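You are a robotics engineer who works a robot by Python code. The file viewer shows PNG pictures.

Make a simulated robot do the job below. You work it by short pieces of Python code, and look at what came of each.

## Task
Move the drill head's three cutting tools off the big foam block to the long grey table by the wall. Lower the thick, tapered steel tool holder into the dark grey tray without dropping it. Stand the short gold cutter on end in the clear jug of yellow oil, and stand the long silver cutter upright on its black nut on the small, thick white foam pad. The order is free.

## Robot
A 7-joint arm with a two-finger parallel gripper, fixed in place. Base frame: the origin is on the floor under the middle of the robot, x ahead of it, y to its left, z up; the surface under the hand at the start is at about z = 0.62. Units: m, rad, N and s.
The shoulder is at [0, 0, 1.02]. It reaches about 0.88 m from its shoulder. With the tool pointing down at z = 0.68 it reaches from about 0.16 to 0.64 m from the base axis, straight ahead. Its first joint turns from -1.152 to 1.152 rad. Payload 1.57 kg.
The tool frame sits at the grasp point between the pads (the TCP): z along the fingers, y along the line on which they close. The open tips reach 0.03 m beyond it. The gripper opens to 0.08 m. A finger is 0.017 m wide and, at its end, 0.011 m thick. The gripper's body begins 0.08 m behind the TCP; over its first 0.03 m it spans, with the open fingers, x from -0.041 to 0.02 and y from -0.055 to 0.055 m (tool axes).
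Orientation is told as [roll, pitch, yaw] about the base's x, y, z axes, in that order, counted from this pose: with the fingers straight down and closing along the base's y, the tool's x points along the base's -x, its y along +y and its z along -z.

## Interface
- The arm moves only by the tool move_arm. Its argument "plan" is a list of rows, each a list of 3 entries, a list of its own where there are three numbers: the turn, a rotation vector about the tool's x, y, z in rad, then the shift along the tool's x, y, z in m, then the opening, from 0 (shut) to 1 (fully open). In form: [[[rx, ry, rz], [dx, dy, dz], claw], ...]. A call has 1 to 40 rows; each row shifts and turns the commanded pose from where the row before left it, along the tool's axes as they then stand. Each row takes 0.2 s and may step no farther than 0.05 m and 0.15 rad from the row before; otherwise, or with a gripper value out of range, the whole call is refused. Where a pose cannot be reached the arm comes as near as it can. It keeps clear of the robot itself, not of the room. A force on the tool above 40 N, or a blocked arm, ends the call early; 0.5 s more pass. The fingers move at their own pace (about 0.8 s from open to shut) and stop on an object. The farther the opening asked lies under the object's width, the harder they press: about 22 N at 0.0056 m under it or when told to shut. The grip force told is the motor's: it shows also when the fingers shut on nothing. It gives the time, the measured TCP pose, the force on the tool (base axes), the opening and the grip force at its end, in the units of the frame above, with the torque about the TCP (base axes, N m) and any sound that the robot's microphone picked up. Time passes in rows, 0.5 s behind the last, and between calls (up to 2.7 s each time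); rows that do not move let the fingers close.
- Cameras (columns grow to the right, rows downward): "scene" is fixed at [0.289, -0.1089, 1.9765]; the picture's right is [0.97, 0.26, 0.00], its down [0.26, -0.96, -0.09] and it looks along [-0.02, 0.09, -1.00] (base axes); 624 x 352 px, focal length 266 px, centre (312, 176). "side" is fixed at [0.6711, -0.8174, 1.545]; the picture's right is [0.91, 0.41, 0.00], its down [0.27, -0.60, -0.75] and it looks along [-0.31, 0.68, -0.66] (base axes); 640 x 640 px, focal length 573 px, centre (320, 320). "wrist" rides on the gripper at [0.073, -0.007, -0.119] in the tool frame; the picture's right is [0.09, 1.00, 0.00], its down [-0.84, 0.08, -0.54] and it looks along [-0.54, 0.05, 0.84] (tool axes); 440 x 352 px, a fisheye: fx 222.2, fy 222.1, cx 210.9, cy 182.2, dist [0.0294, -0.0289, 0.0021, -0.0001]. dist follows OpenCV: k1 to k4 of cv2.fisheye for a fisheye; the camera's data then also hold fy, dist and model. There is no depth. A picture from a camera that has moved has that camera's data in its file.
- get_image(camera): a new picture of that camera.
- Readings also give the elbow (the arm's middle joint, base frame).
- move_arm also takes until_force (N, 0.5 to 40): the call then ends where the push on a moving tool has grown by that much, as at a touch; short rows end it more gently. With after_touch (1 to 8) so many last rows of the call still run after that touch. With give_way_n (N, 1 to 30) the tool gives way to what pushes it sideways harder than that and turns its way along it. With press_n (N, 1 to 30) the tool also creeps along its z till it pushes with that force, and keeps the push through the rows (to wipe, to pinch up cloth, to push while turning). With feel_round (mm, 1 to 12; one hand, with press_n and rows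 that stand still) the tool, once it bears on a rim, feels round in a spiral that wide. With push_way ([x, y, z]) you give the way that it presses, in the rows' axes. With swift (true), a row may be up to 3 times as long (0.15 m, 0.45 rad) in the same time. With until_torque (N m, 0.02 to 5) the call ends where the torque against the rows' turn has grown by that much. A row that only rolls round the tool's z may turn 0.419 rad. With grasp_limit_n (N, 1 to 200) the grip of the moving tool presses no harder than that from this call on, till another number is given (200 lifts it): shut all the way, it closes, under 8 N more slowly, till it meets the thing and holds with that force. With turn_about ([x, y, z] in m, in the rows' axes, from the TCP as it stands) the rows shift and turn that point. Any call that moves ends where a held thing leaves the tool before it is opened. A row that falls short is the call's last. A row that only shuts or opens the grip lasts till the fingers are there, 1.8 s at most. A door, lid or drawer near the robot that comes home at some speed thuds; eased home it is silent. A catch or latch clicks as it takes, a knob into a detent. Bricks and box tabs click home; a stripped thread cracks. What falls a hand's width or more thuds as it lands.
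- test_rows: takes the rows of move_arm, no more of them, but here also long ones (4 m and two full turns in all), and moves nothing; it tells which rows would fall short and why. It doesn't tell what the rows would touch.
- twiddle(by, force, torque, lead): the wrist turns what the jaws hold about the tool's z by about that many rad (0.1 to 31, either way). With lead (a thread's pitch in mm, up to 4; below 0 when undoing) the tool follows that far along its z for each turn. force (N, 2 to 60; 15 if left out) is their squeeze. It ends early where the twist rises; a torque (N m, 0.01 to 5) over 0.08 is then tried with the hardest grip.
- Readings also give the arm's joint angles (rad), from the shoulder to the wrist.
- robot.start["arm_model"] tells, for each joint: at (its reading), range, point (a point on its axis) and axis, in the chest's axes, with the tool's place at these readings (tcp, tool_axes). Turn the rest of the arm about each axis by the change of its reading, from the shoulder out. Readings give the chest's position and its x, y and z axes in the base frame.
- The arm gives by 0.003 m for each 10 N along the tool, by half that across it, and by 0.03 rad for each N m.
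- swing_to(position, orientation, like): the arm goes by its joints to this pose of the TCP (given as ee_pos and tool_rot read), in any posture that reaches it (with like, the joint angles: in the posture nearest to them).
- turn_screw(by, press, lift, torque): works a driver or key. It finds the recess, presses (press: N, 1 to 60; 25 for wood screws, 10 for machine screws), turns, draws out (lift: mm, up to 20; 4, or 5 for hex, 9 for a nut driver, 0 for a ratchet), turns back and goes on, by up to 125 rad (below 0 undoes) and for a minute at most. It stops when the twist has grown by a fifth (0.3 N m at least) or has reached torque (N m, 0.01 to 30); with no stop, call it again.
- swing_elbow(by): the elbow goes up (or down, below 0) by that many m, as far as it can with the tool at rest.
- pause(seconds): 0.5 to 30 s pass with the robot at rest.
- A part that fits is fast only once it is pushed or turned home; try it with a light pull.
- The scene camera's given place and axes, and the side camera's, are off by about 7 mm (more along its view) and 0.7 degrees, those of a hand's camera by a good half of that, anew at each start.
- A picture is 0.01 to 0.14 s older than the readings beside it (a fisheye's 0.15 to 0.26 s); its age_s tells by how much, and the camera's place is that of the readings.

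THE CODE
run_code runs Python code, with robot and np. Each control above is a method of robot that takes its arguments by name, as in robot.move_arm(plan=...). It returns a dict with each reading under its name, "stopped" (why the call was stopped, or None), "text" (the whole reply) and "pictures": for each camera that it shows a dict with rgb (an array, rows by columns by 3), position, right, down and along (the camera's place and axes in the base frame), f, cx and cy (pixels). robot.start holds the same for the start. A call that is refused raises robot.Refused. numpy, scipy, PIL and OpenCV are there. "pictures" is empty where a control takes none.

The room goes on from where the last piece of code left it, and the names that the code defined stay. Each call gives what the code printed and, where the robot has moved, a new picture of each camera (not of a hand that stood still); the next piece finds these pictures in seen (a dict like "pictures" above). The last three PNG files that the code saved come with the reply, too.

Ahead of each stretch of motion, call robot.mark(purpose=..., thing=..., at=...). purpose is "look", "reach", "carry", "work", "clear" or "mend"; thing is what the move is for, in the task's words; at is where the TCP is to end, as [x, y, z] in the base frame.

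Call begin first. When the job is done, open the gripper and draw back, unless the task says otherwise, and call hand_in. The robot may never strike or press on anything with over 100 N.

Request:
begin()

```text
The code runs in /workdir/runs/start0.
t: 0.0
ee_pos: [0.4419, 0.1219, 1.1585]
tool_rot: [0.0, 0.001, 0.0]
wrist_force: [0.3, 0.5, 0.4]
ft_torque: [-0.01, -0.01, -0.02]
grip_width: 0.0801
gripper_force: 0.1
joint angles: [-0.269, 0.412, -0.04, 1.201, 0.0, 1.567, 0.269]
elbow: [0.164, 0.045, 1.3528]
chest position: [0.0015, 0.0006, 1.02]
chest axes: [[1.0, 0.0002, 0.0], [-0.0002, 1.0, 0.0], [0.0, 0.0, 1.0]]
at 0 s; pictures: scene, wrist, side
```

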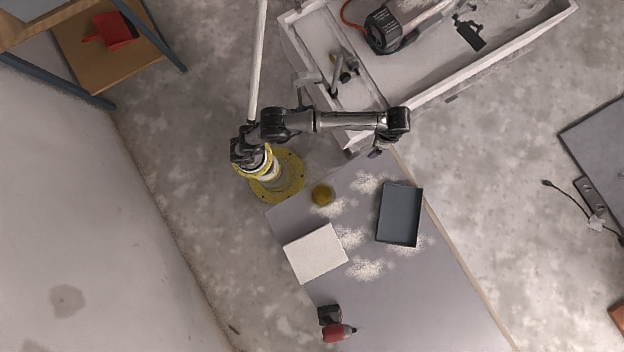

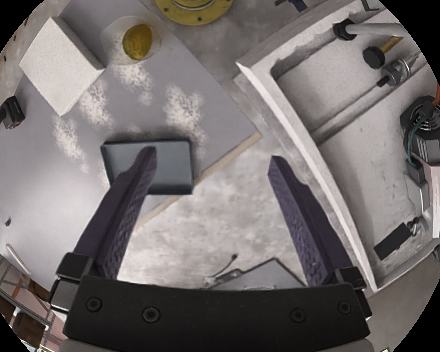

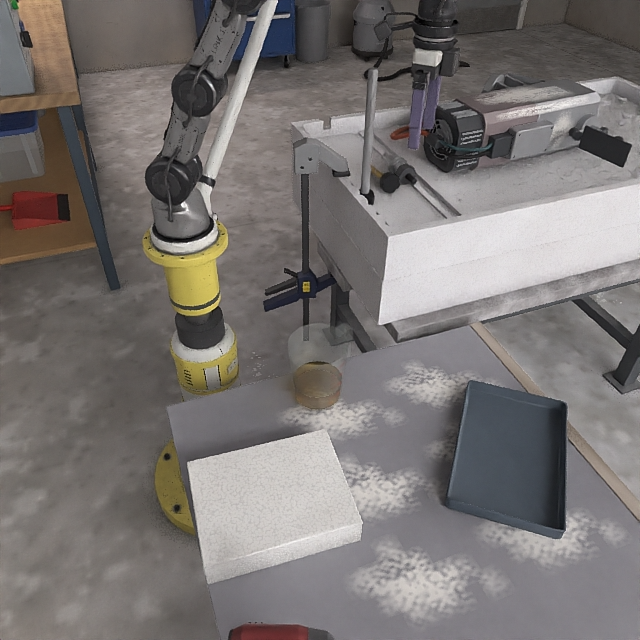

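```python
from PIL import Image
import cv2
print(robot.start.keys())
for k,v in robot.start.items():
    if k!='pictures': print(k,v)
P=robot.start['pictures']
for k,v in P.items():
    print(k,{a:b for a,b in v.items() if a!='rgb'}, v['rgb'].shape)
def crop(pic,box,s,name):
    im=Image.fromarray(pic['rgb'].astype(np.uint8)).crop(box)
    im=im.resize((im.width*s,im.height*s),Image.BICUBIC); im.save(name)
crop(P['side'],(320,50,480,230),6,'a.png')
crop(P['scene'],(290,30,400,130),9,'b.png')
crop(P['wrist'],(310,0,440,130),8,'c.png')
```

```text
dict_keys(['stopped', 'text', 't', 'ee_pos', 'tool_rot', 'wrist_force', 'ft_torque', 'grip_width', 'gripper_force', 'joint angles', 'elbow', 'chest position', 'chest axes', 'pictures', 'arm_model'])
stopped None
text t: 0.0
ee_pos: [0.4419, 0.1219, 1.1585]
tool_rot: [0.0, 0.001, 0.0]
wrist_force: [0.3, 0.5, 0.4]
ft_torque: [-0.01, -0.01, -0.02]
grip_width: 0.0801
gripper_force: 0.1
joint angles: [-0.269, 0.412, -0.04, 1.201, 0.0, 1.567, 0.269]
elbow: [0.164, 0.045, 1.3528]
chest position: [0.0015, 0.0006, 1.02]
chest axes: [[1.0, 0.0002, 0.0], [-0.0002, 1.0, 0.0], [0.0, 0.0, 1.0]]
t 0.0
ee_pos [0.4419, 0.1219, 1.1585]
tool_rot [0.0, 0.001, 0.0]
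wrist_force [0.3, 0.5, 0.4]
ft_torque [-0.01, -0.01, -0.02]
grip_width 0.0801
gripper_force 0.1
joint angles [-0.269, 0.412, -0.04, 1.201, 0.0, 1.567, 0.269]
elbow [0.164, 0.045, 1.3528]
chest position [0.0015, 0.0006, 1.02]
chest axes [[1.0, 0.0002, 0.0], [-0.0002, 1.0, 0.0], [0.0, 0.0, 1.0]]
arm_model {'at': [-0.26861, 0.41242, -0.03944, 1.20114, -0.00017, 1.56731, 0.26826], 'range': [[-1.11701, 1.11701], [-1.46608, 2.05949], [-0.45379, 1.65806], [0.03491, 2.56563], [-2.86234, 2.86234], [-2.00713, 2.00713], [-3.00197, 3.00197]], 'point': [[0.0, 0.0, -0.118], [0.0, 0.0, 0.0], [0.0714, 0.0197, 0.1693], [0.1621, 0.0446, 0.3309], [0.2518, 0.0693, 0.3593], [0.4422, 0.1217, 0.3586], [0.4422, 0.1217, 0.2926]], 'axis': [[0.0, 0.0, -1.0], [-0.2653, 0.9642, 0.0], [-0.2653, 0.9642, 0.0], [-0.2653, 0.9642, 0.0], [0.9642, 0.2653, -0.0035], [-0.2653, 0.9642, -0.0001], [0.0001, -0.0001, -1.0]], 'slides': [False, False, False, False, False, False, False], 'tcp': [0.4422, 0.1217, 0.1376], 'tool_axes': [[-1.0, -0.0002, -0.0001], [-0.0002, 1.0, -0.0001], [0.0001, -0.0001, -1.0]]}
scene {'position': array([ 0.289 , -0.1089,  1.9765]), 'right': array([0.9654, 0.2607, 0.    ]), 'down': array([ 0.2596, -0.9613, -0.0921]), 'along': array([-0.024 ,  0.0889, -0.9958]), 'f': 266.2, 'cx': 312.0, 'cy': 176.0, 'age_s': 0.04} (352, 624, 3)
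wrist {'position': array([0.3694, 0.1144, 1.2763]), 'right': array([-9.260e-02,  9.957e-01,  2.000e-04]), 'down': array([0.8365, 0.0776, 0.5423]), 'along': array([ 0.54  ,  0.0504, -0.8402]), 'f': 222.2, 'cx': 210.9, 'cy': 182.2, 'fy': 222.1, 'dist': array([ 0.0294, -0.0289,  0.0021, -0.0001]), 'model': 'fisheye', 'age_s': 0.226} (352, 440, 3)
side {'position': array([ 0.6711, -0.8174,  1.545 ]), 'right': array([0.9117, 0.4109, 0.    ]), 'down': array([ 0.2718, -0.603 , -0.75  ]), 'along': array([-0.3082,  0.6838, -0.6614]), 'f': 573.1, 'cx': 320.0, 'cy': 320.0, 'age_s': 0.039} (640, 640, 3)
at 0 s; pictures: a.png, b.png, c.png
```

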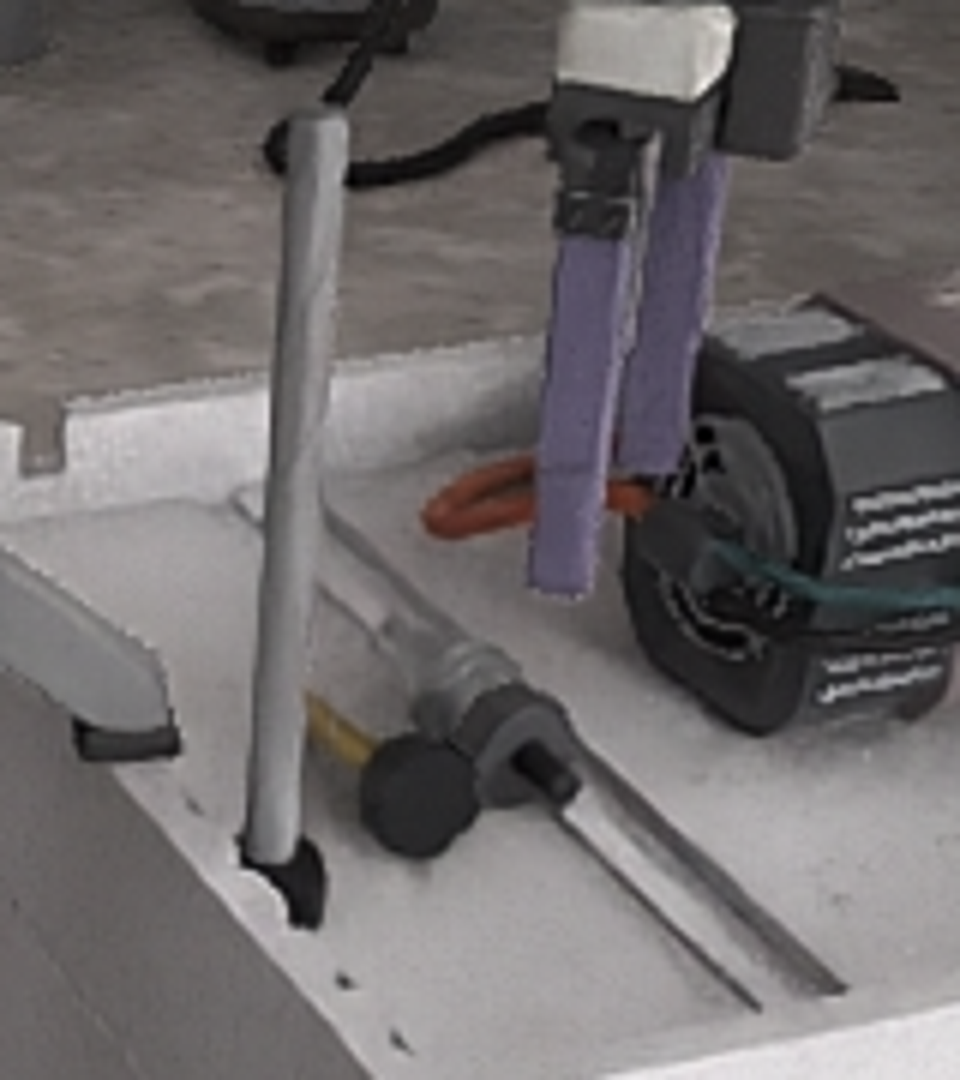

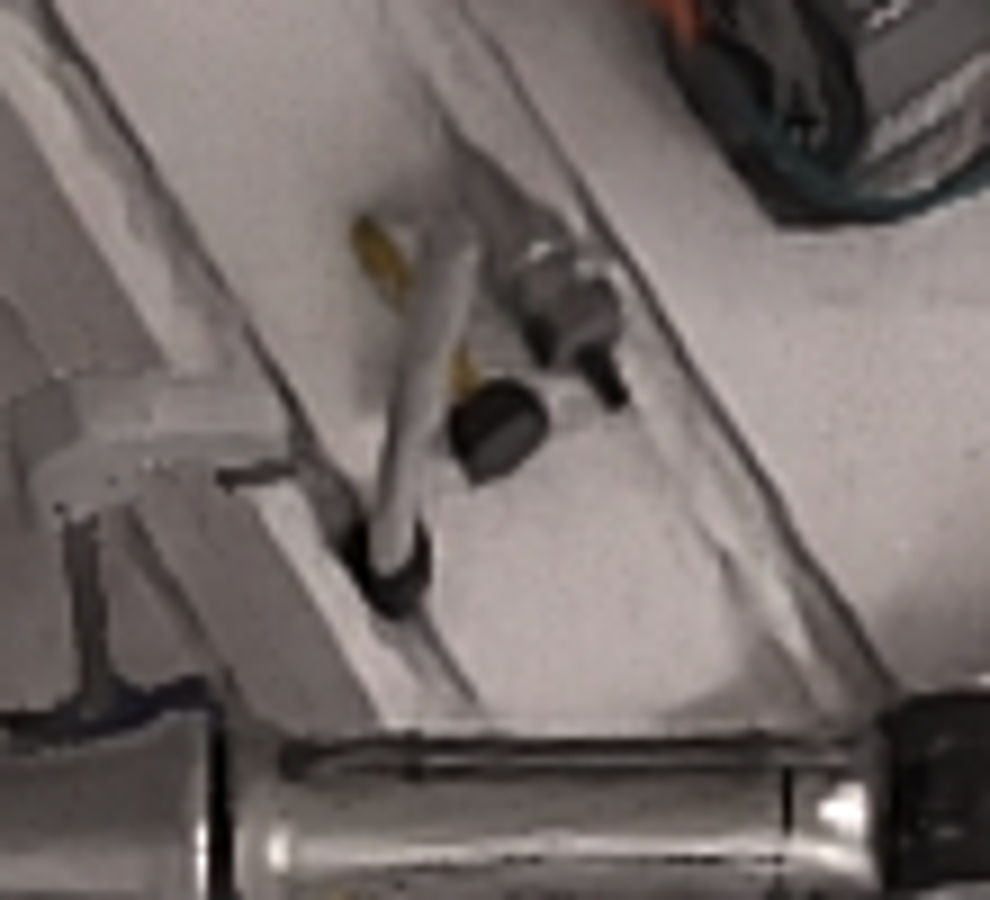

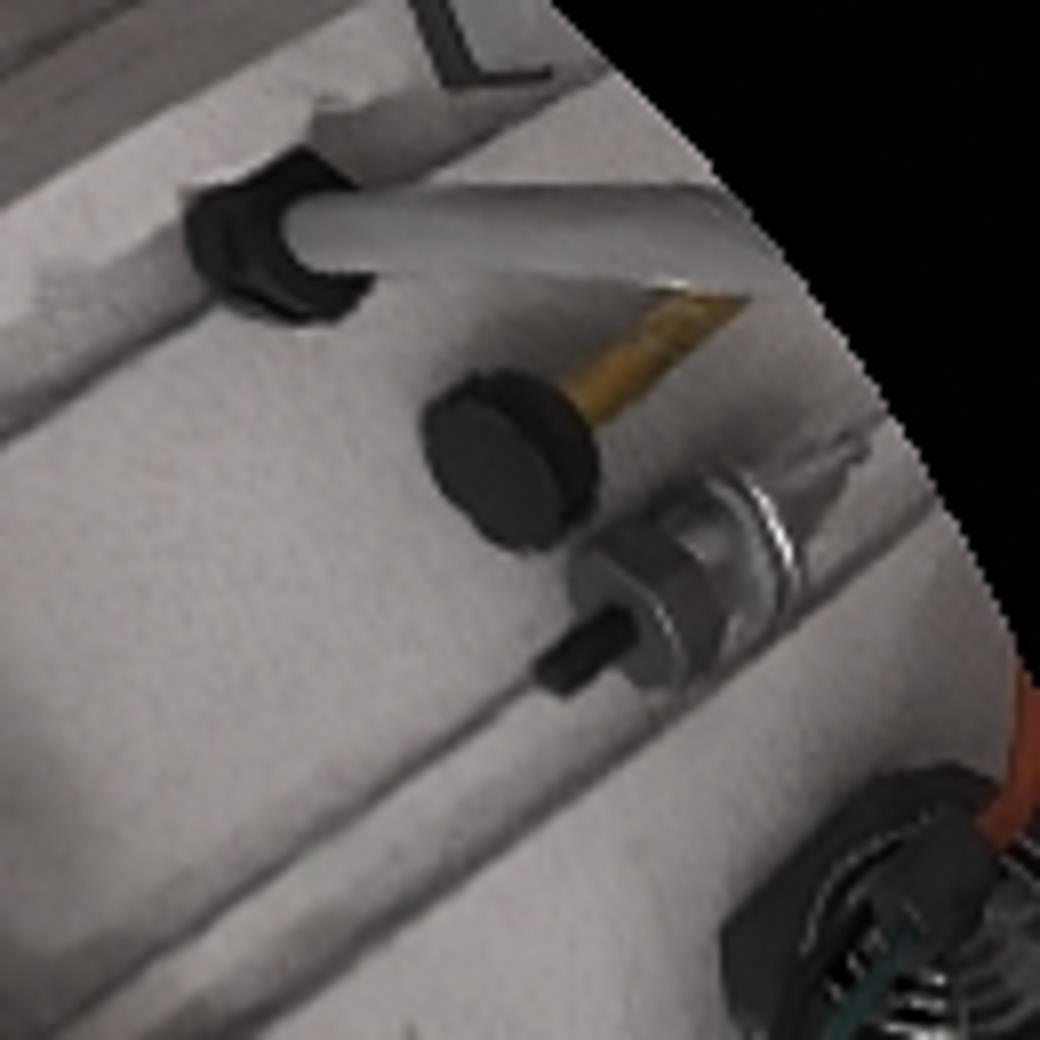

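```python
np.set_printoptions(precision=4,suppress=True)
from scipy.spatial.transform import Rotation as Rot, Slerp
def ray(p,u,v):
    if p.get('model')=='fisheye':
        K=np.array([[p['f'],0,p['cx']],[0,p['fy'],p['cy']],[0,0,1.]])
        x=(u-p['cx'])/p['f']; y=(v-p['cy'])/p['fy']; td=np.hypot(x,y); th=td
        k=p['dist']
        for _ in range(30):
            th=td/(1+k[0]*th**2+k[1]*th**4+k[2]*th**6+k[3]*th**8)
        s=np.sin(th)/max(td,1e-9); d=np.array([x*s,y*s,np.cos(th)])
    else:
        d=np.array([(u-p['cx'])/p['f'],(v-p['cy'])/p['f'],1.])
    w=d[0]*np.array(p['right'])+d[1]*np.array(p['down'])+d[2]*np.array(p['along'])
    return np.array(p['position']),w/np.linalg.norm(w)
def proj(p,X):
    d=np.array(X,float)-p['position']; x,y,z=d@p['right'],d@p['down'],d@p['along']
    if p.get('model')=='fisheye':
        r=np.hypot(x,y); th=np.arctan2(r,z); k=p['dist']
        td=th*(1+k[0]*th**2+k[1]*th**4+k[2]*th**6+k[3]*th**8)
        return np.stack([p['cx']+p['f']*td*x/r,p['cy']+p['fy']*td*y/r],-1)
    return np.stack([p['cx']+p['f']*x/z,p['cy']+p['f']*y/z],-1)
def tri(obs):
    A=np.zeros((3,3));b=np.zeros(3);R=[]
    for p,u,v in obs:
        o,d=ray(p,u,v);M=np.eye(3)-np.outer(d,d);A+=M;b+=M@o;R.append((o,M))
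    X=np.linalg.solve(A,b)
    return X,[round(float(np.linalg.norm(M@(X-o))),4) for o,M in R]
def onz(p,u,v,z):
    o,d=ray(p,u,v);return o+d*(z-o[2])/d[2]
S,C,W=P['side'],P['scene'],P['wrist']
sa=lambda x,y:(S,320+x/6-.5,50+y/6-.5)
cb=lambda x,y:(C,290+x/9-.5,30+y/9-.5)
wc=lambda x,y:(W,310+x/8-.5,y/8-.5)
print('silver top',tri([sa(318,118),cb(452,232)]))
print('silver base',tri([sa(272,850),cb(392,555),wc(315,232)]))
print('gold nut face',tri([sa(420,800),cb(510,450),wc(492,472)]))
print('holder tip',tri([sa(566,787),cb(617,402),wc(550,677)]))
print('holder face',tri([sa(527,757),cb(590,350),wc(622,622)]))
print('holder tail',tri([sa(392,630),cb(452,140),wc(858,445)]))
print('block corner',tri([(S,387,236),(W,237,63)]))
crop(S,(160,300,600,620),3,'a.png')
crop(C,(255,140,445,300),6,'b.png')
crop(W,(0,0,280,210),4,'c.png')
```

```text
silver top (array([0.2541, 0.3748, 1.1416]), [0.0012, 0.0012])
silver base (array([0.2548, 0.3751, 0.8549]), [0.0009, 0.0016, 0.0024])
gold nut face (array([0.2972, 0.4417, 0.8553]), [0.0029, 0.0024, 0.0051])
holder tip (array([0.3454, 0.481 , 0.8526]), [0.0005, 0.0057, 0.0056])
holder face (array([0.3228, 0.5034, 0.8521]), [0.002, 0.003, 0.0049])
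holder tail (array([0.2305, 0.5893, 0.8565]), [0.003, 0.0041, 0.0067])
block corner (array([0.3816, 0.1597, 0.8876]), [0.0018, 0.0018])
at 0 s; pictures: a.png, b.png, c.png
```

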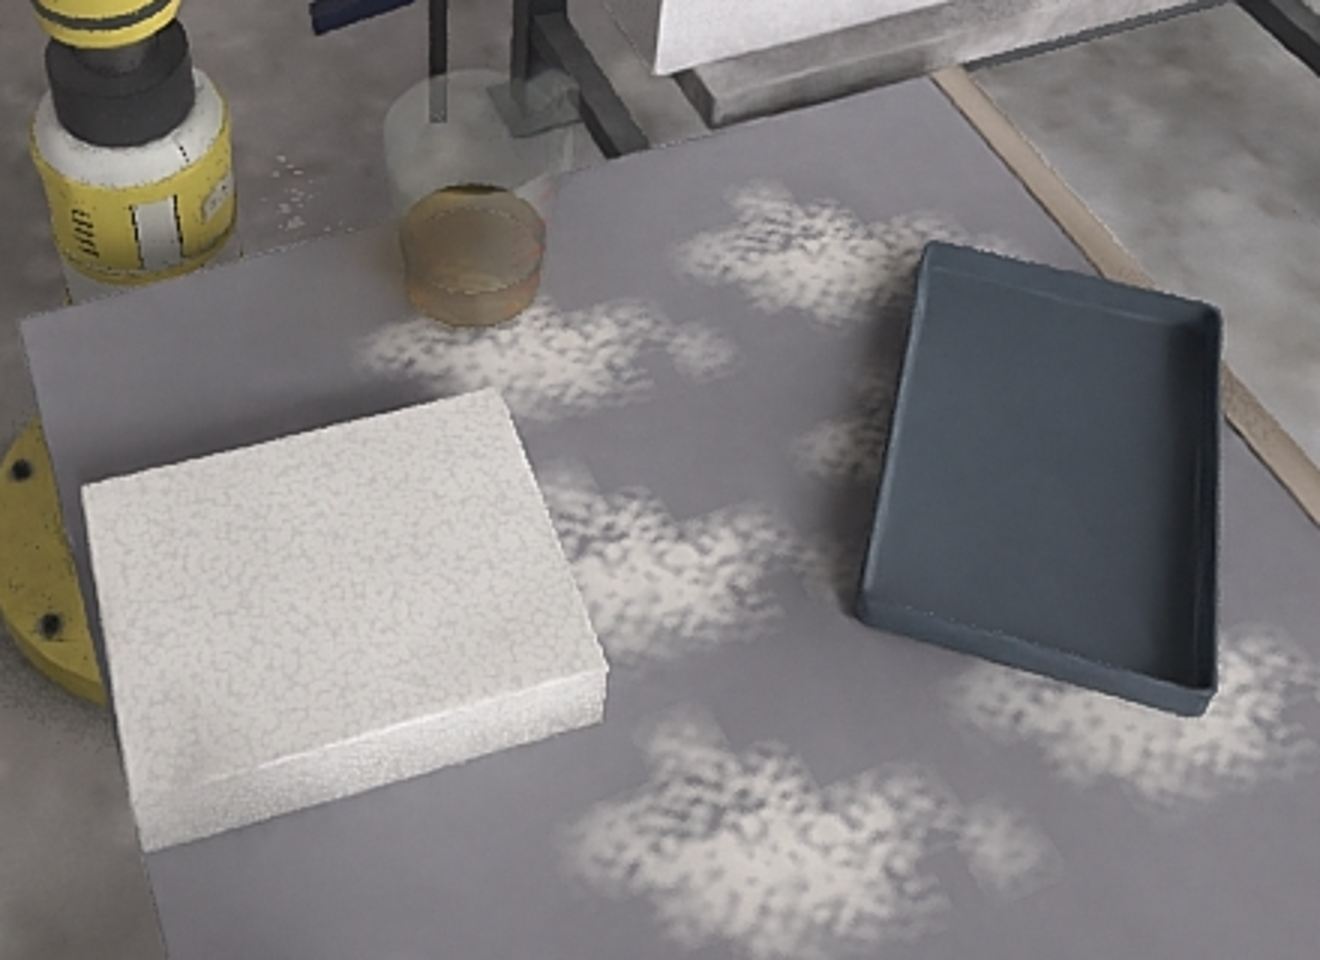

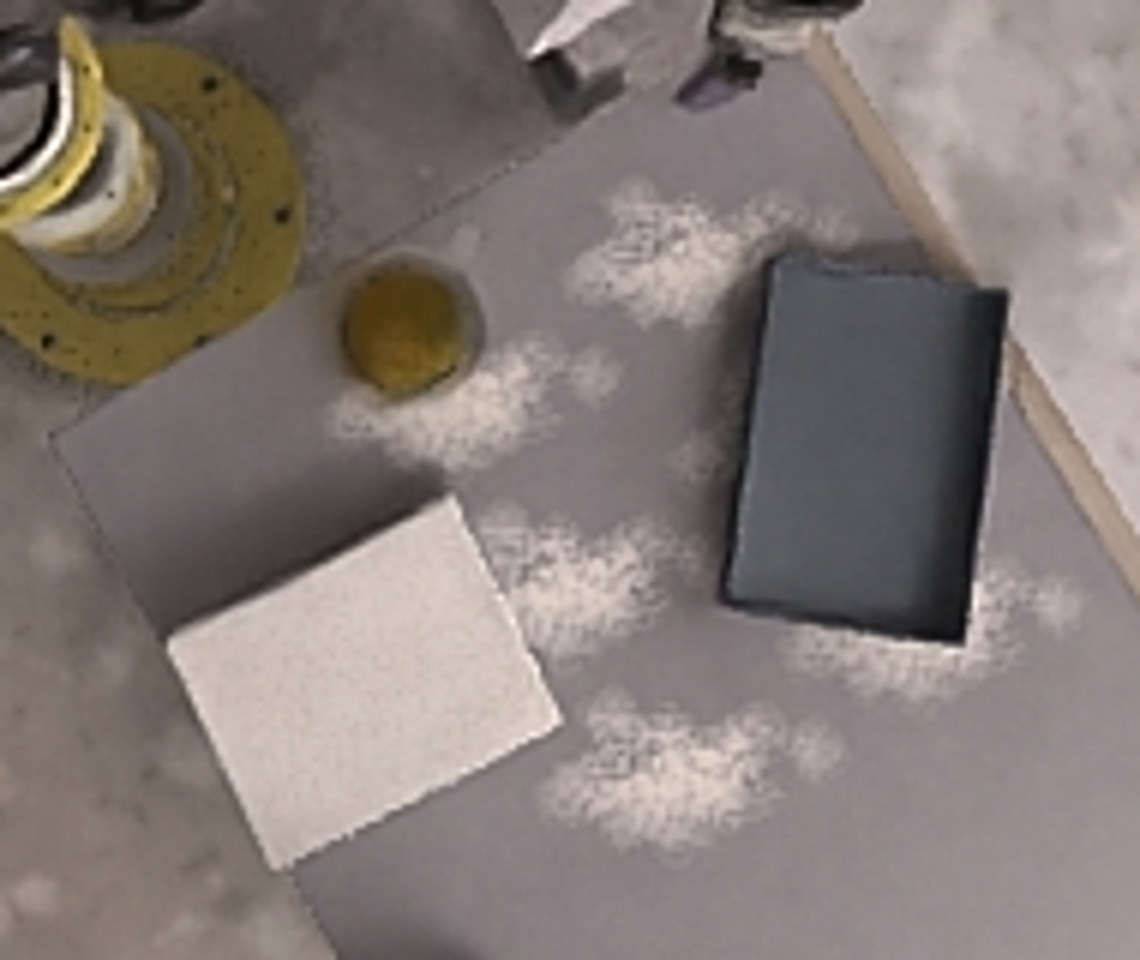

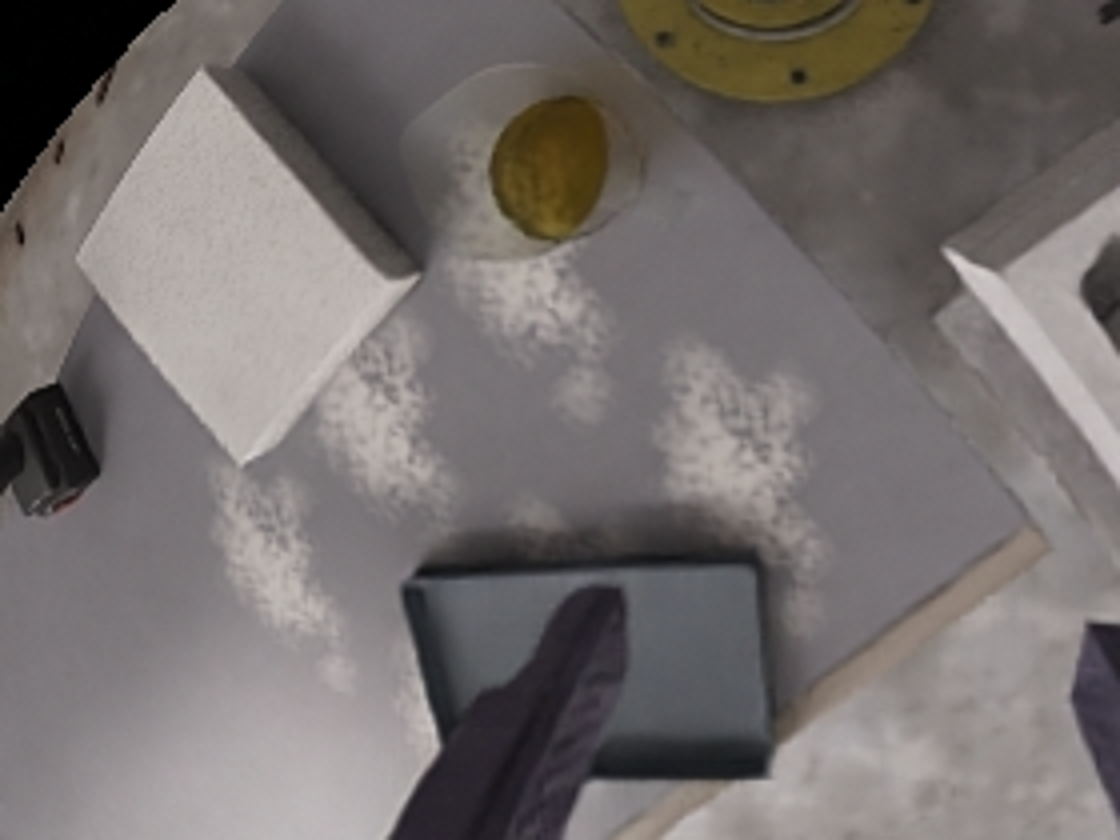

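```python
sa=lambda x,y:(S,160+x/3-.5,300+y/3-.5)
cb=lambda x,y:(C,255+x/6-.5,140+y/6-.5)
wc=lambda x,y:(W,x/4-.5,y/4-.5)
pts={
'pad1':[sa(82,487),cb(167,641),wc(204,67)],
'pad2':[sa(496,390),cb(452,493),wc(420,275)],
'pad3':[sa(608,665),cb(563,722),wc(241,465)],
'pad4':[sa(132,797),cb(277,872),wc(76,260)],
'tray1':[sa(926,241),cb(772,255),wc(760,563)],
'tray2':[sa(1222,305),cb(1008,290),wc(772,778)],
'tray3':[sa(1214,692),cb(965,646)],
'tray4':[sa(860,597),cb(722,602),wc(402,584)],
'tab1':[sa(20,320),cb(52,435)],
'tab2':[sa(932,78),wc(1028,527)],
'tab3':[sa(960,68),cb(825,35),wc(1050,546)],
}
for k,v in pts.items(): print(k,tri(v))
def cropc(pic,box,s,name,lo=None,hi=None):
    a=pic['rgb'].astype(float)[box[1]:box[3],box[0]:box[2]]
    lo=np.percentile(a,1) if lo is None else lo; hi=np.percentile(a,99) if hi is None else hi
    a=np.clip((a-lo)/(hi-lo),0,1)*255
    im=Image.fromarray(a.astype(np.uint8)); im=im.resize((im.width*s,im.height*s),Image.BICUBIC); im.save(name)
def avg(cam,n=6):
    ps=[robot.get_image(camera=cam)['pictures'][cam] for _ in range(n)]
    p=dict(ps[0]); p['rgb']=np.mean([q['rgb'].astype(float) for q in ps],0); return p
S0,C0,W0=avg('side'),avg('scene'),avg('wrist')
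cropc(S0,(270,305,380,420),9,'a.png',60,170)
cropc(C0,(295,165,350,220),18,'b.png',60,170)
cropc(W0,(90,0,190,80),10,'c.png',60,170)
```

```text
pad1 (array([ 0.2131, -0.3645,  0.6795]), [0.0063, 0.0096, 0.0099])
pad2 (array([ 0.4033, -0.1854,  0.6583]), [0.0062, 0.0032, 0.0093])
pad3 (array([ 0.5367, -0.3418,  0.6804]), [0.0056, 0.0106, 0.0111])
pad4 (array([ 0.3448, -0.5118,  0.6827]), [0.007, 0.0091, 0.0098])
tray1 (array([0.6184, 0.0726, 0.6439]), [0.0033, 0.0089, 0.0106])
tray2 (array([0.8143, 0.0931, 0.6497]), [0.0044, 0.01, 0.0101])
tray3 (array([ 0.8446, -0.1966,  0.632 ]), [0.0019, 0.0019])
tray4 (array([ 0.649 , -0.2211,  0.646 ]), [0.0062, 0.0138, 0.0141])
tab1 (array([ 0.0594, -0.2327,  0.6118]), [0.0059, 0.0059])
tab2 (array([0.5832, 0.2764, 0.6182]), [0.0057, 0.0057])
tab3 (array([0.6026, 0.2835, 0.6284]), [0.0056, 0.0153, 0.014])
at 0 s; pictures: a.png, b.png, c.png
```

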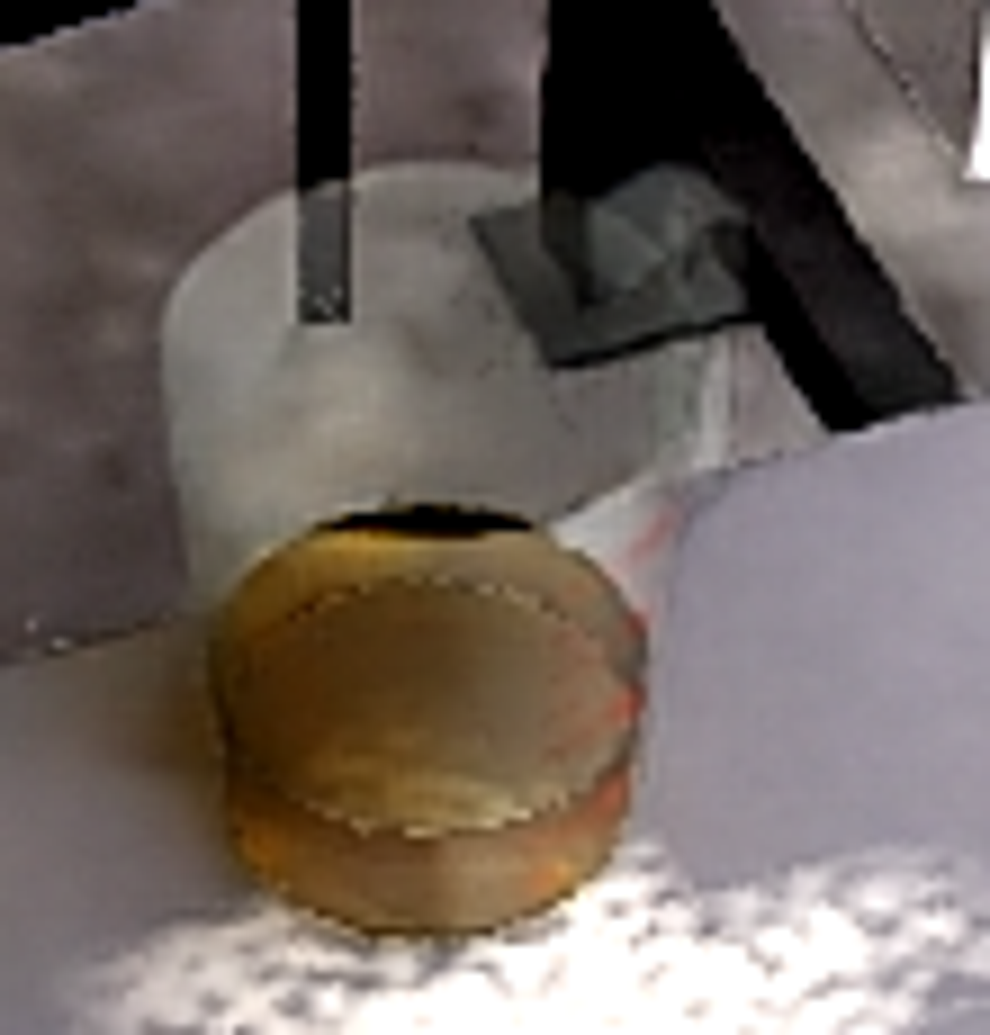

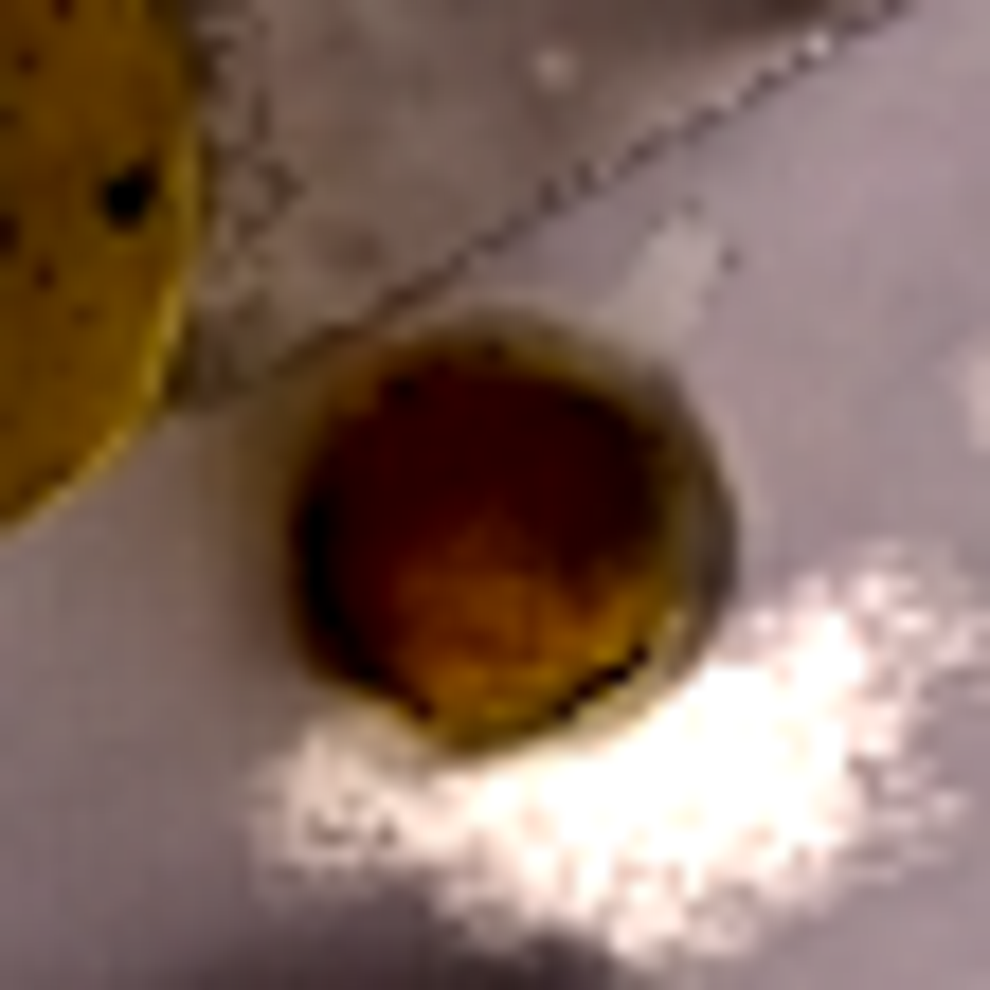

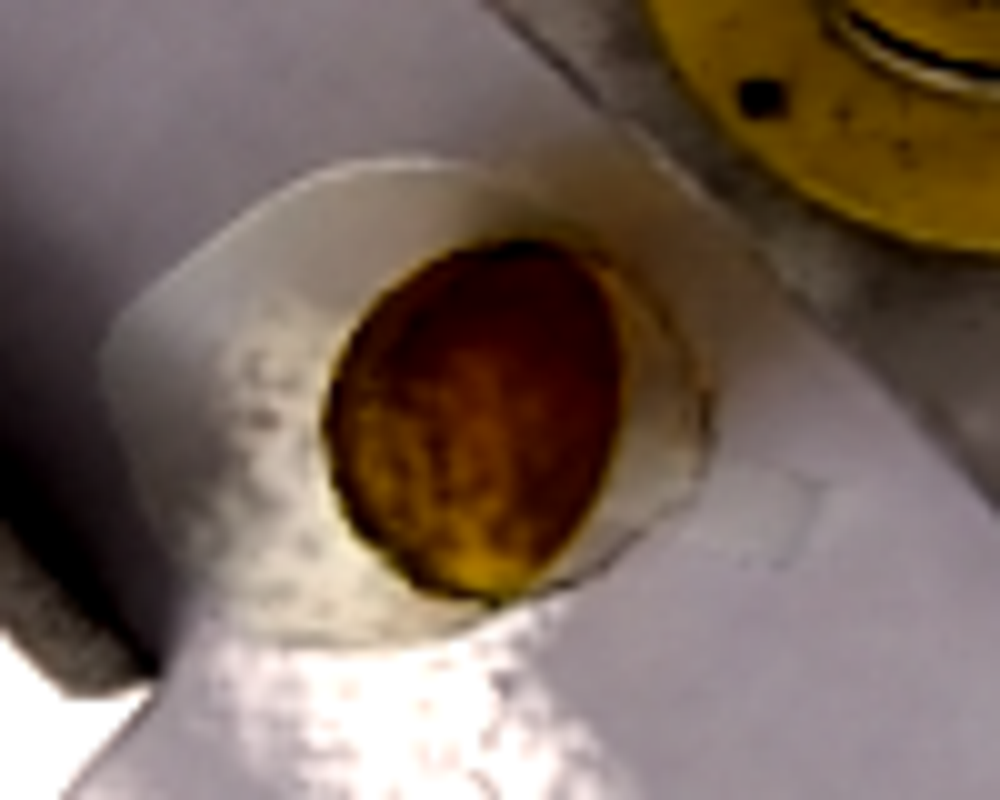

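```python
cropc(S0,(395,60,455,160),10,'a.png',20,200)
cropc(S0,(280,60,640,340),4,'b.png',0,255)
cropc(C0,(265,0,465,170),6,'c.png',0,230)
R0=np.diag([-1.,1,-1])
def RR(rpy): return Rot.from_euler('xyz',rpy).as_matrix()@R0
def rpy(R): return Rot.from_matrix(R@R0.T).as_euler('xyz')
p0=np.array(robot.start['ee_pos']);Rt=RR(robot.start['tool_rot'])
for sy in(-1,1):
  for y in (0.04,0.051):
    for x in(-.0085,.0085):
        print(sy*y,x,(proj(S,p0+Rt@[x,sy*y,.03])+.5-[395,60])*10)
```

```text
-0.04 -0.0085 [261.2391 871.611 ]
-0.04 0.0085 [163.6079 853.4604]
-0.051 -0.0085 [241.9581 897.8754]
-0.051 0.0085 [143.6643 879.4384]
0.04 -0.0085 [392.8521 692.329 ]
0.04 0.0085 [299.7897 676.0738]
0.051 -0.0085 [409.8456 669.1806]
0.051 0.0085 [317.3789 653.1625]
at 0 s; pictures: a.png, b.png, c.png
```

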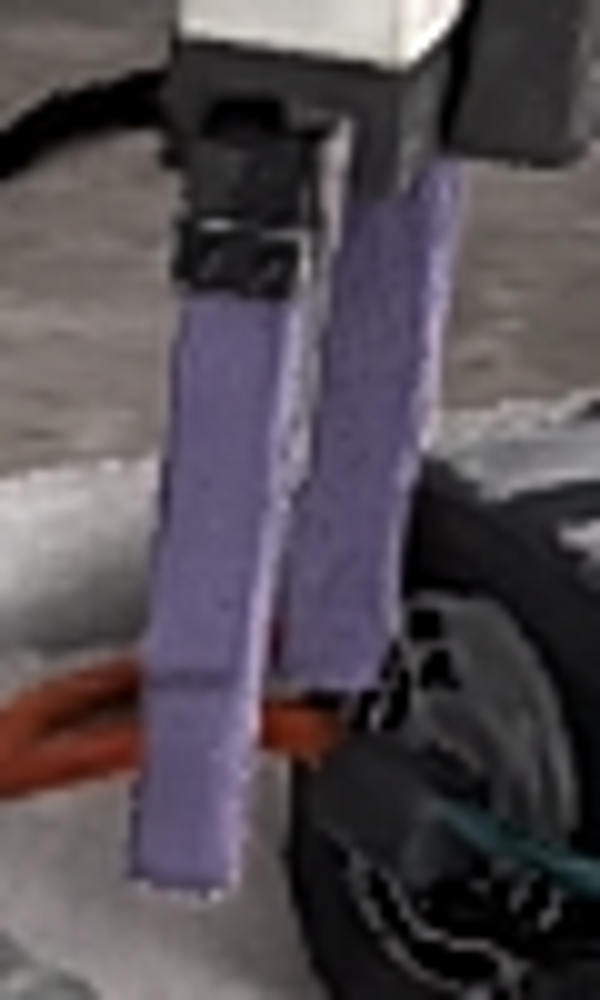

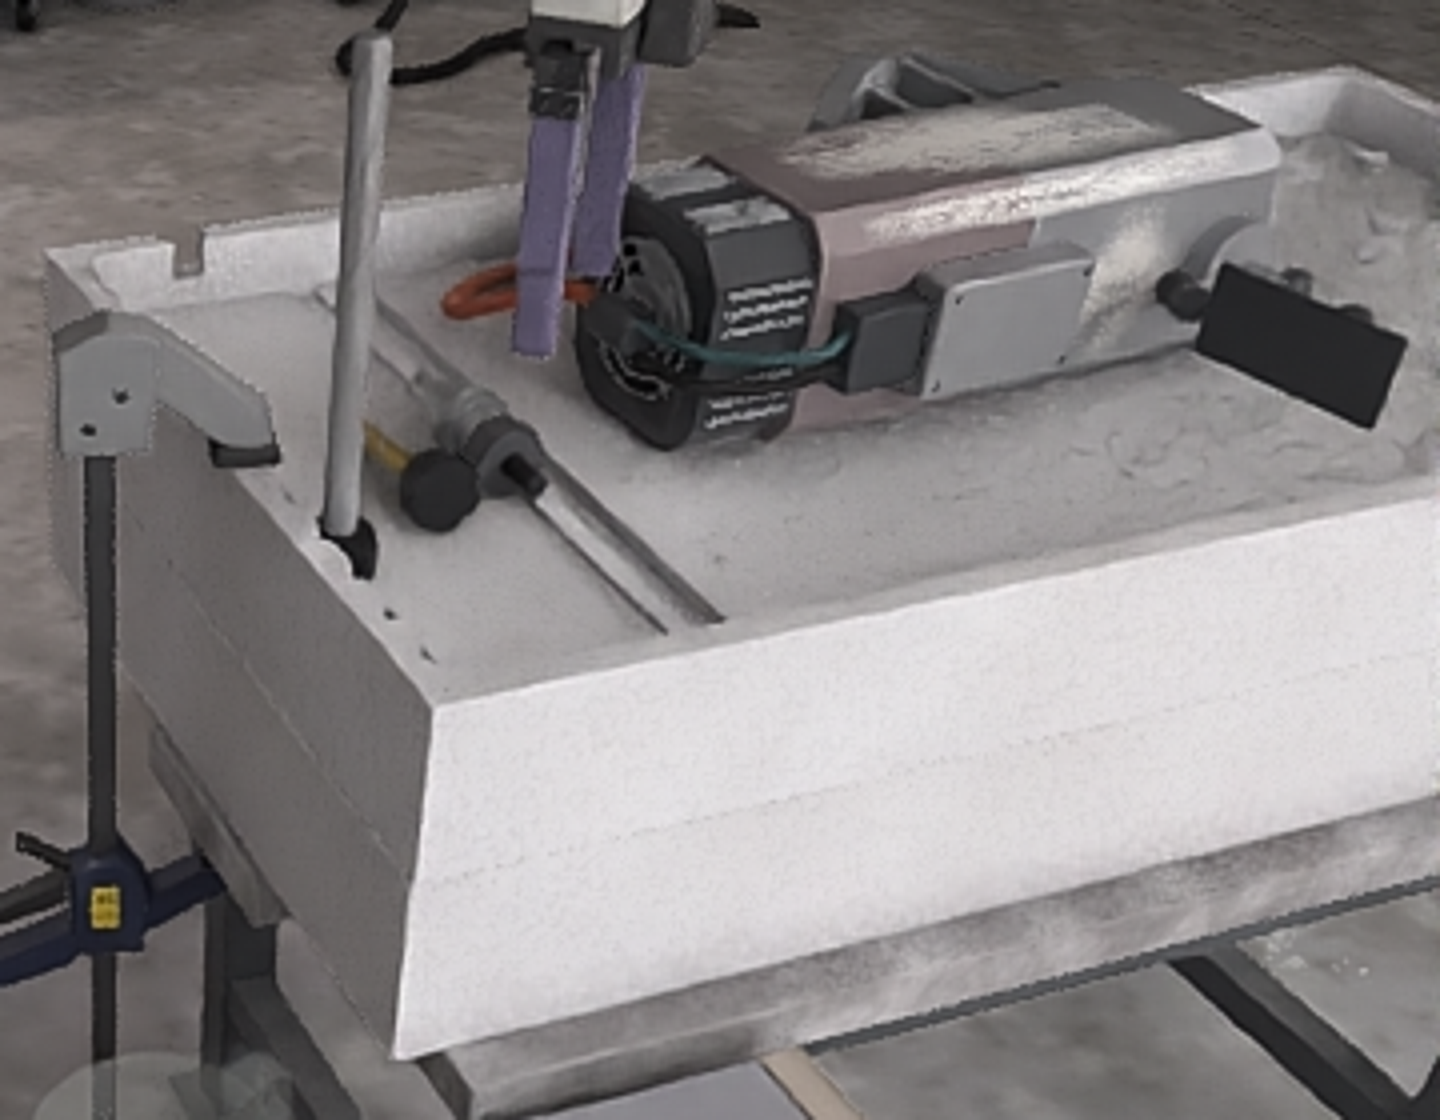

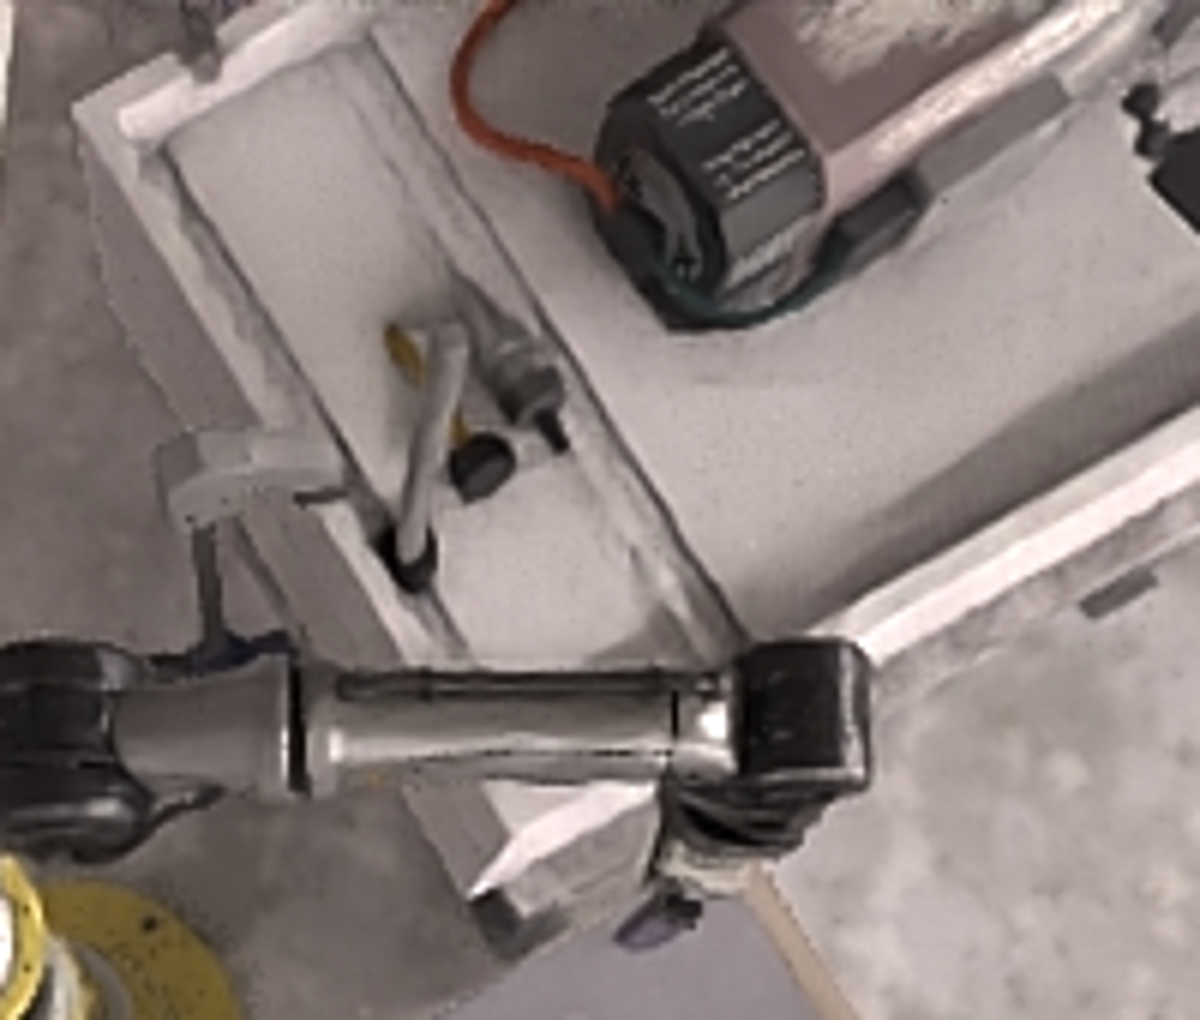

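```python
from scipy.interpolate import BSpline, CubicSpline
st={'r':robot.start}
def cur():
    r=st['r']; return np.array(r['ee_pos'],float),RR(r['tool_rot'])
def yawR(y): return RR([0,0,y])
def ease(t,a=0.3):
    # smooth trapezoid
    tt=np.linspace(0,1,1001); v=np.clip(np.minimum(tt,1-tt)/a,0,1); v=np.sin(v*np.pi/2)**2*.5+v*.5
    s=np.concatenate([[0],np.cumsum((v[1:]+v[:-1])/2)]); return np.interp(t,tt,s/s[-1])
def path(wps,start=None,step=0.04,rstep=0.12,blend=0.04,nmin=3):
    # wps: list of (pos,R); polyline with rounded corners
    p,R=cur() if start is None else start
    Ps=np.array([p]+[np.array(w[0],float) for w in wps]); Rs=Rot.from_matrix([R]+[w[1] for w in wps])
    L=[max(np.linalg.norm(Ps[i+1]-Ps[i]),(Rs[i].inv()*Rs[i+1]).magnitude()*step/rstep,1e-5) for i in range(len(wps))]
    s=np.concatenate([[0],np.cumsum(L)]); N=1500
    ss=np.linspace(0,s[-1],N); X=np.stack([np.interp(ss,s,Ps[:,k]) for k in range(3)],1)
    Q=Slerp(s,Rs)(np.clip(ss,0,s[-1])).as_quat()
    for i in range(1,N):
        if Q[i]@Q[i-1]<0: Q[i]*=-1
    Y=np.hstack([X,Q]); w=min(int(blend/s[-1]*N),N-2)
    if w>0 and len(wps)>1:
        Z=np.vstack([2*Y[0]-Y[w:0:-1],Y,2*Y[-1]-Y[-2:-w-2:-1]]); k=np.ones(2*w+1)/(2*w+1)
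        Y=np.stack([np.convolve(Z[:,j],k,'valid') for j in range(7)],1)
    n=max(nmin,int(np.ceil(s[-1]/step/0.7)))
    u=ease(np.arange(n+1)/n)*s[-1]
    Y=np.stack([np.interp(u,ss,Y[:,j]) for j in range(7)],1)
    return [(y[:3],Rot.from_quat(y[3:]).as_matrix()) for y in Y]
def rows(poses,g0,g1=None,frac=(0,1)):
    g1=g0 if g1 is None else g1; out=[]; n=len(poses)-1
    for i in range(n):
        (p,R),(q,Q)=poses[i],poses[i+1]
        g=g0+(g1-g0)*np.clip(((i+1)/n-frac[0])/(frac[1]-frac[0]),0,1)
        out.append([Rot.from_matrix(R.T@Q).as_rotvec().tolist(),(R.T@(q-p)).tolist(),float(g)])
    return out
LOG=[]
def mv(plan,**k):
    r=robot.move_arm(plan=plan,**k); st['r']=r; LOG.append(r); print(r['text']); return r
pl=rows(path([((0.36,0.26,1.205),yawR(0.17)),((0.256,0.376,1.205),yawR(0.34))],blend=0.08),1)
print(len(pl)); t=robot.test_rows(plan=pl); print(t['text'])
```

```text
12
every row is in reach
at 0 s; pictures: scene, wrist, side
```

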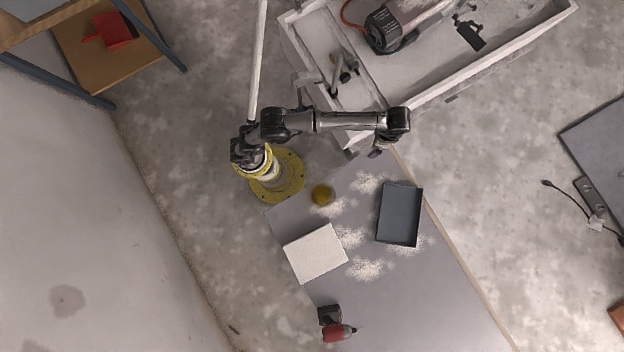

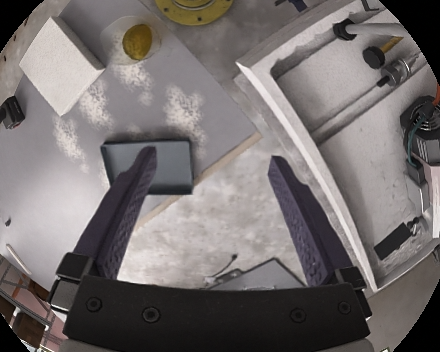

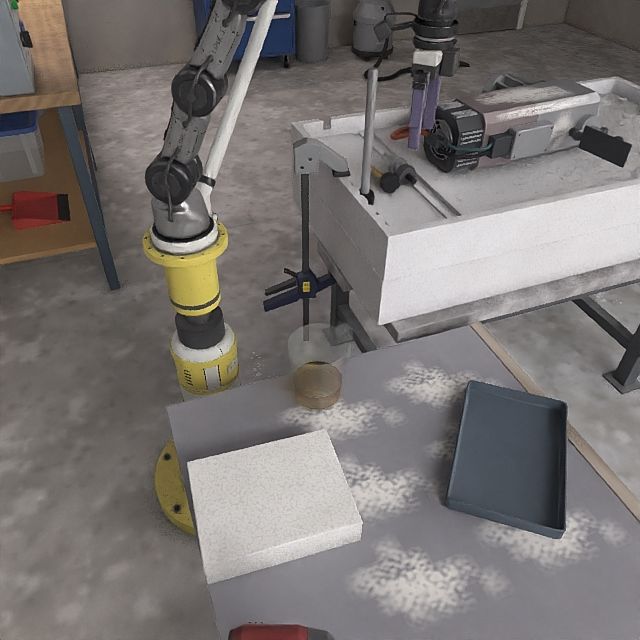

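```python
def line2(p1,a1,b1,p2,a2,b2):
    o1,d1=ray(p1,*a1);_,e1=ray(p1,*b1);o2,d2=ray(p2,*a2);_,e2=ray(p2,*b2)
    n2=np.cross(d2,e2)
    return [o1+d*((o2-o1)@n2)/(d@n2) for d in(d1,e1)]
for X in line2(S,(207,183),(271,1),C,(252,118),(263,1)): print(X,np.degrees(np.arctan2(X[1],X[0])))
sb=lambda x,y:(S,280+x/4-.5,60+y/4-.5)
cc=lambda x,y:(C,265+x/6-.5,y/6-.5)
print('clamp top',tri([sb(115,312),cc(205,440)]))
print('clamp tip',tri([sb(262,392),cc(330,450)]))
print('corner',tri([sb(43,250),cc(72,107)]))
print('motor',tri([sb(672,450),cc(675,330)]))
cropc(S0,(130,0,300,270),4,'a.png',0,255)
```

```text
[-0.0226  0.1197  0.9401] 100.70800372283216
[-0.0044  0.4198  1.2384] 90.60221971123522
clamp top (array([0.1085, 0.3612, 0.9706]), [0.0008, 0.0008])
clamp tip (array([0.1855, 0.4027, 0.9169]), [0.0024, 0.0024])
corner (array([-0.07  ,  0.6208,  0.8808]), [0.0011, 0.0011])
motor (array([0.4022, 0.6017, 0.8315]), [0.0013, 0.0013])
at 0 s; pictures: a.png
```

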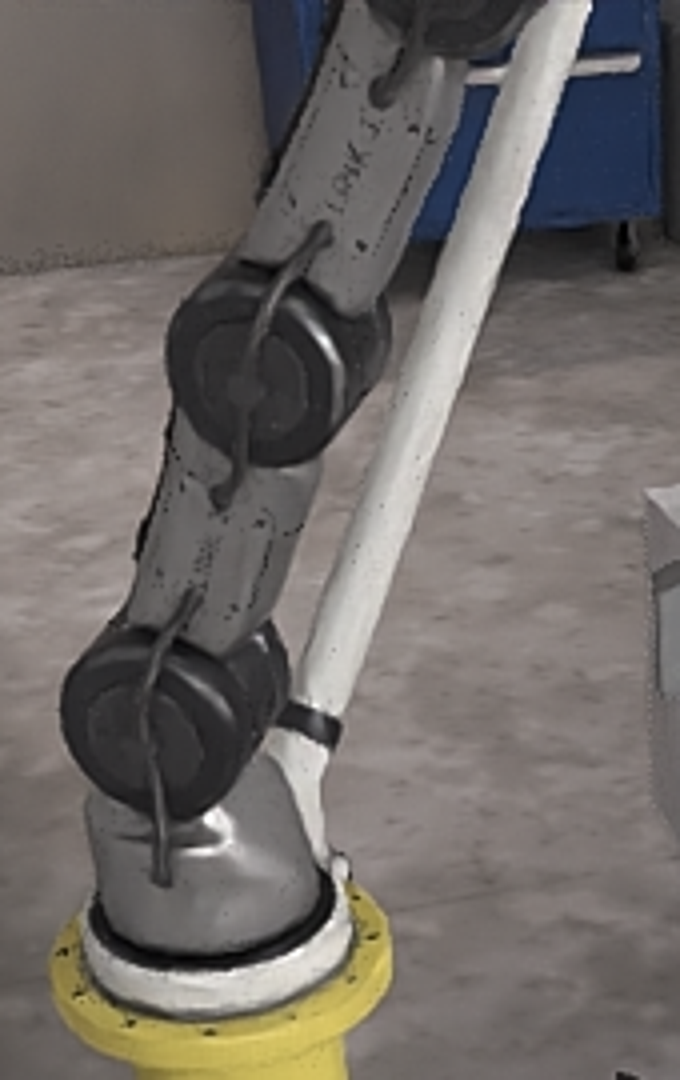

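```python
robot.mark(purpose='reach',thing='long silver cutter',at=[0.256,0.376,1.11])
r=mv(pl)
S1,C1,W1=avg('side'),avg('scene'),avg('wrist'); pose1=cur()
cropc(W1,(0,0,440,352),3,'a.png',0,230)
cropc(S1,(345,10,410,110),10,'b.png',20,200)
print(proj(W1,[0.256,0.376,1.142])*3,proj(W1,[0.256,0.376,0.855])*3)
```

```text
t: 2.8
ee_pos: [0.2564, 0.3755, 1.2038]
tool_rot: [0.002, 0.0, 0.339]
wrist_force: [0.3, 0.4, 0.4]
ft_torque: [-0.02, 0.03, 0.03]
grip_width: 0.0801
gripper_force: 0.0
joint angles: [-0.972, 0.449, -0.082, 1.04, 0.002, 1.737, 0.634]
elbow: [0.0986, 0.1446, 1.348]
joints allow a turn about the tool's z of: [2.269, -3.491]
chest position: [0.0015, 0.0006, 1.02]
chest axes: [[1.0, 0.0, 0.0], [0.0, 1.0, 0.0], [0.0, 0.0, 1.0]]
[636.232  419.1675] [633.6934 266.9228]
at 3 s; pictures: scene, wrist, side, a.png, b.png
```

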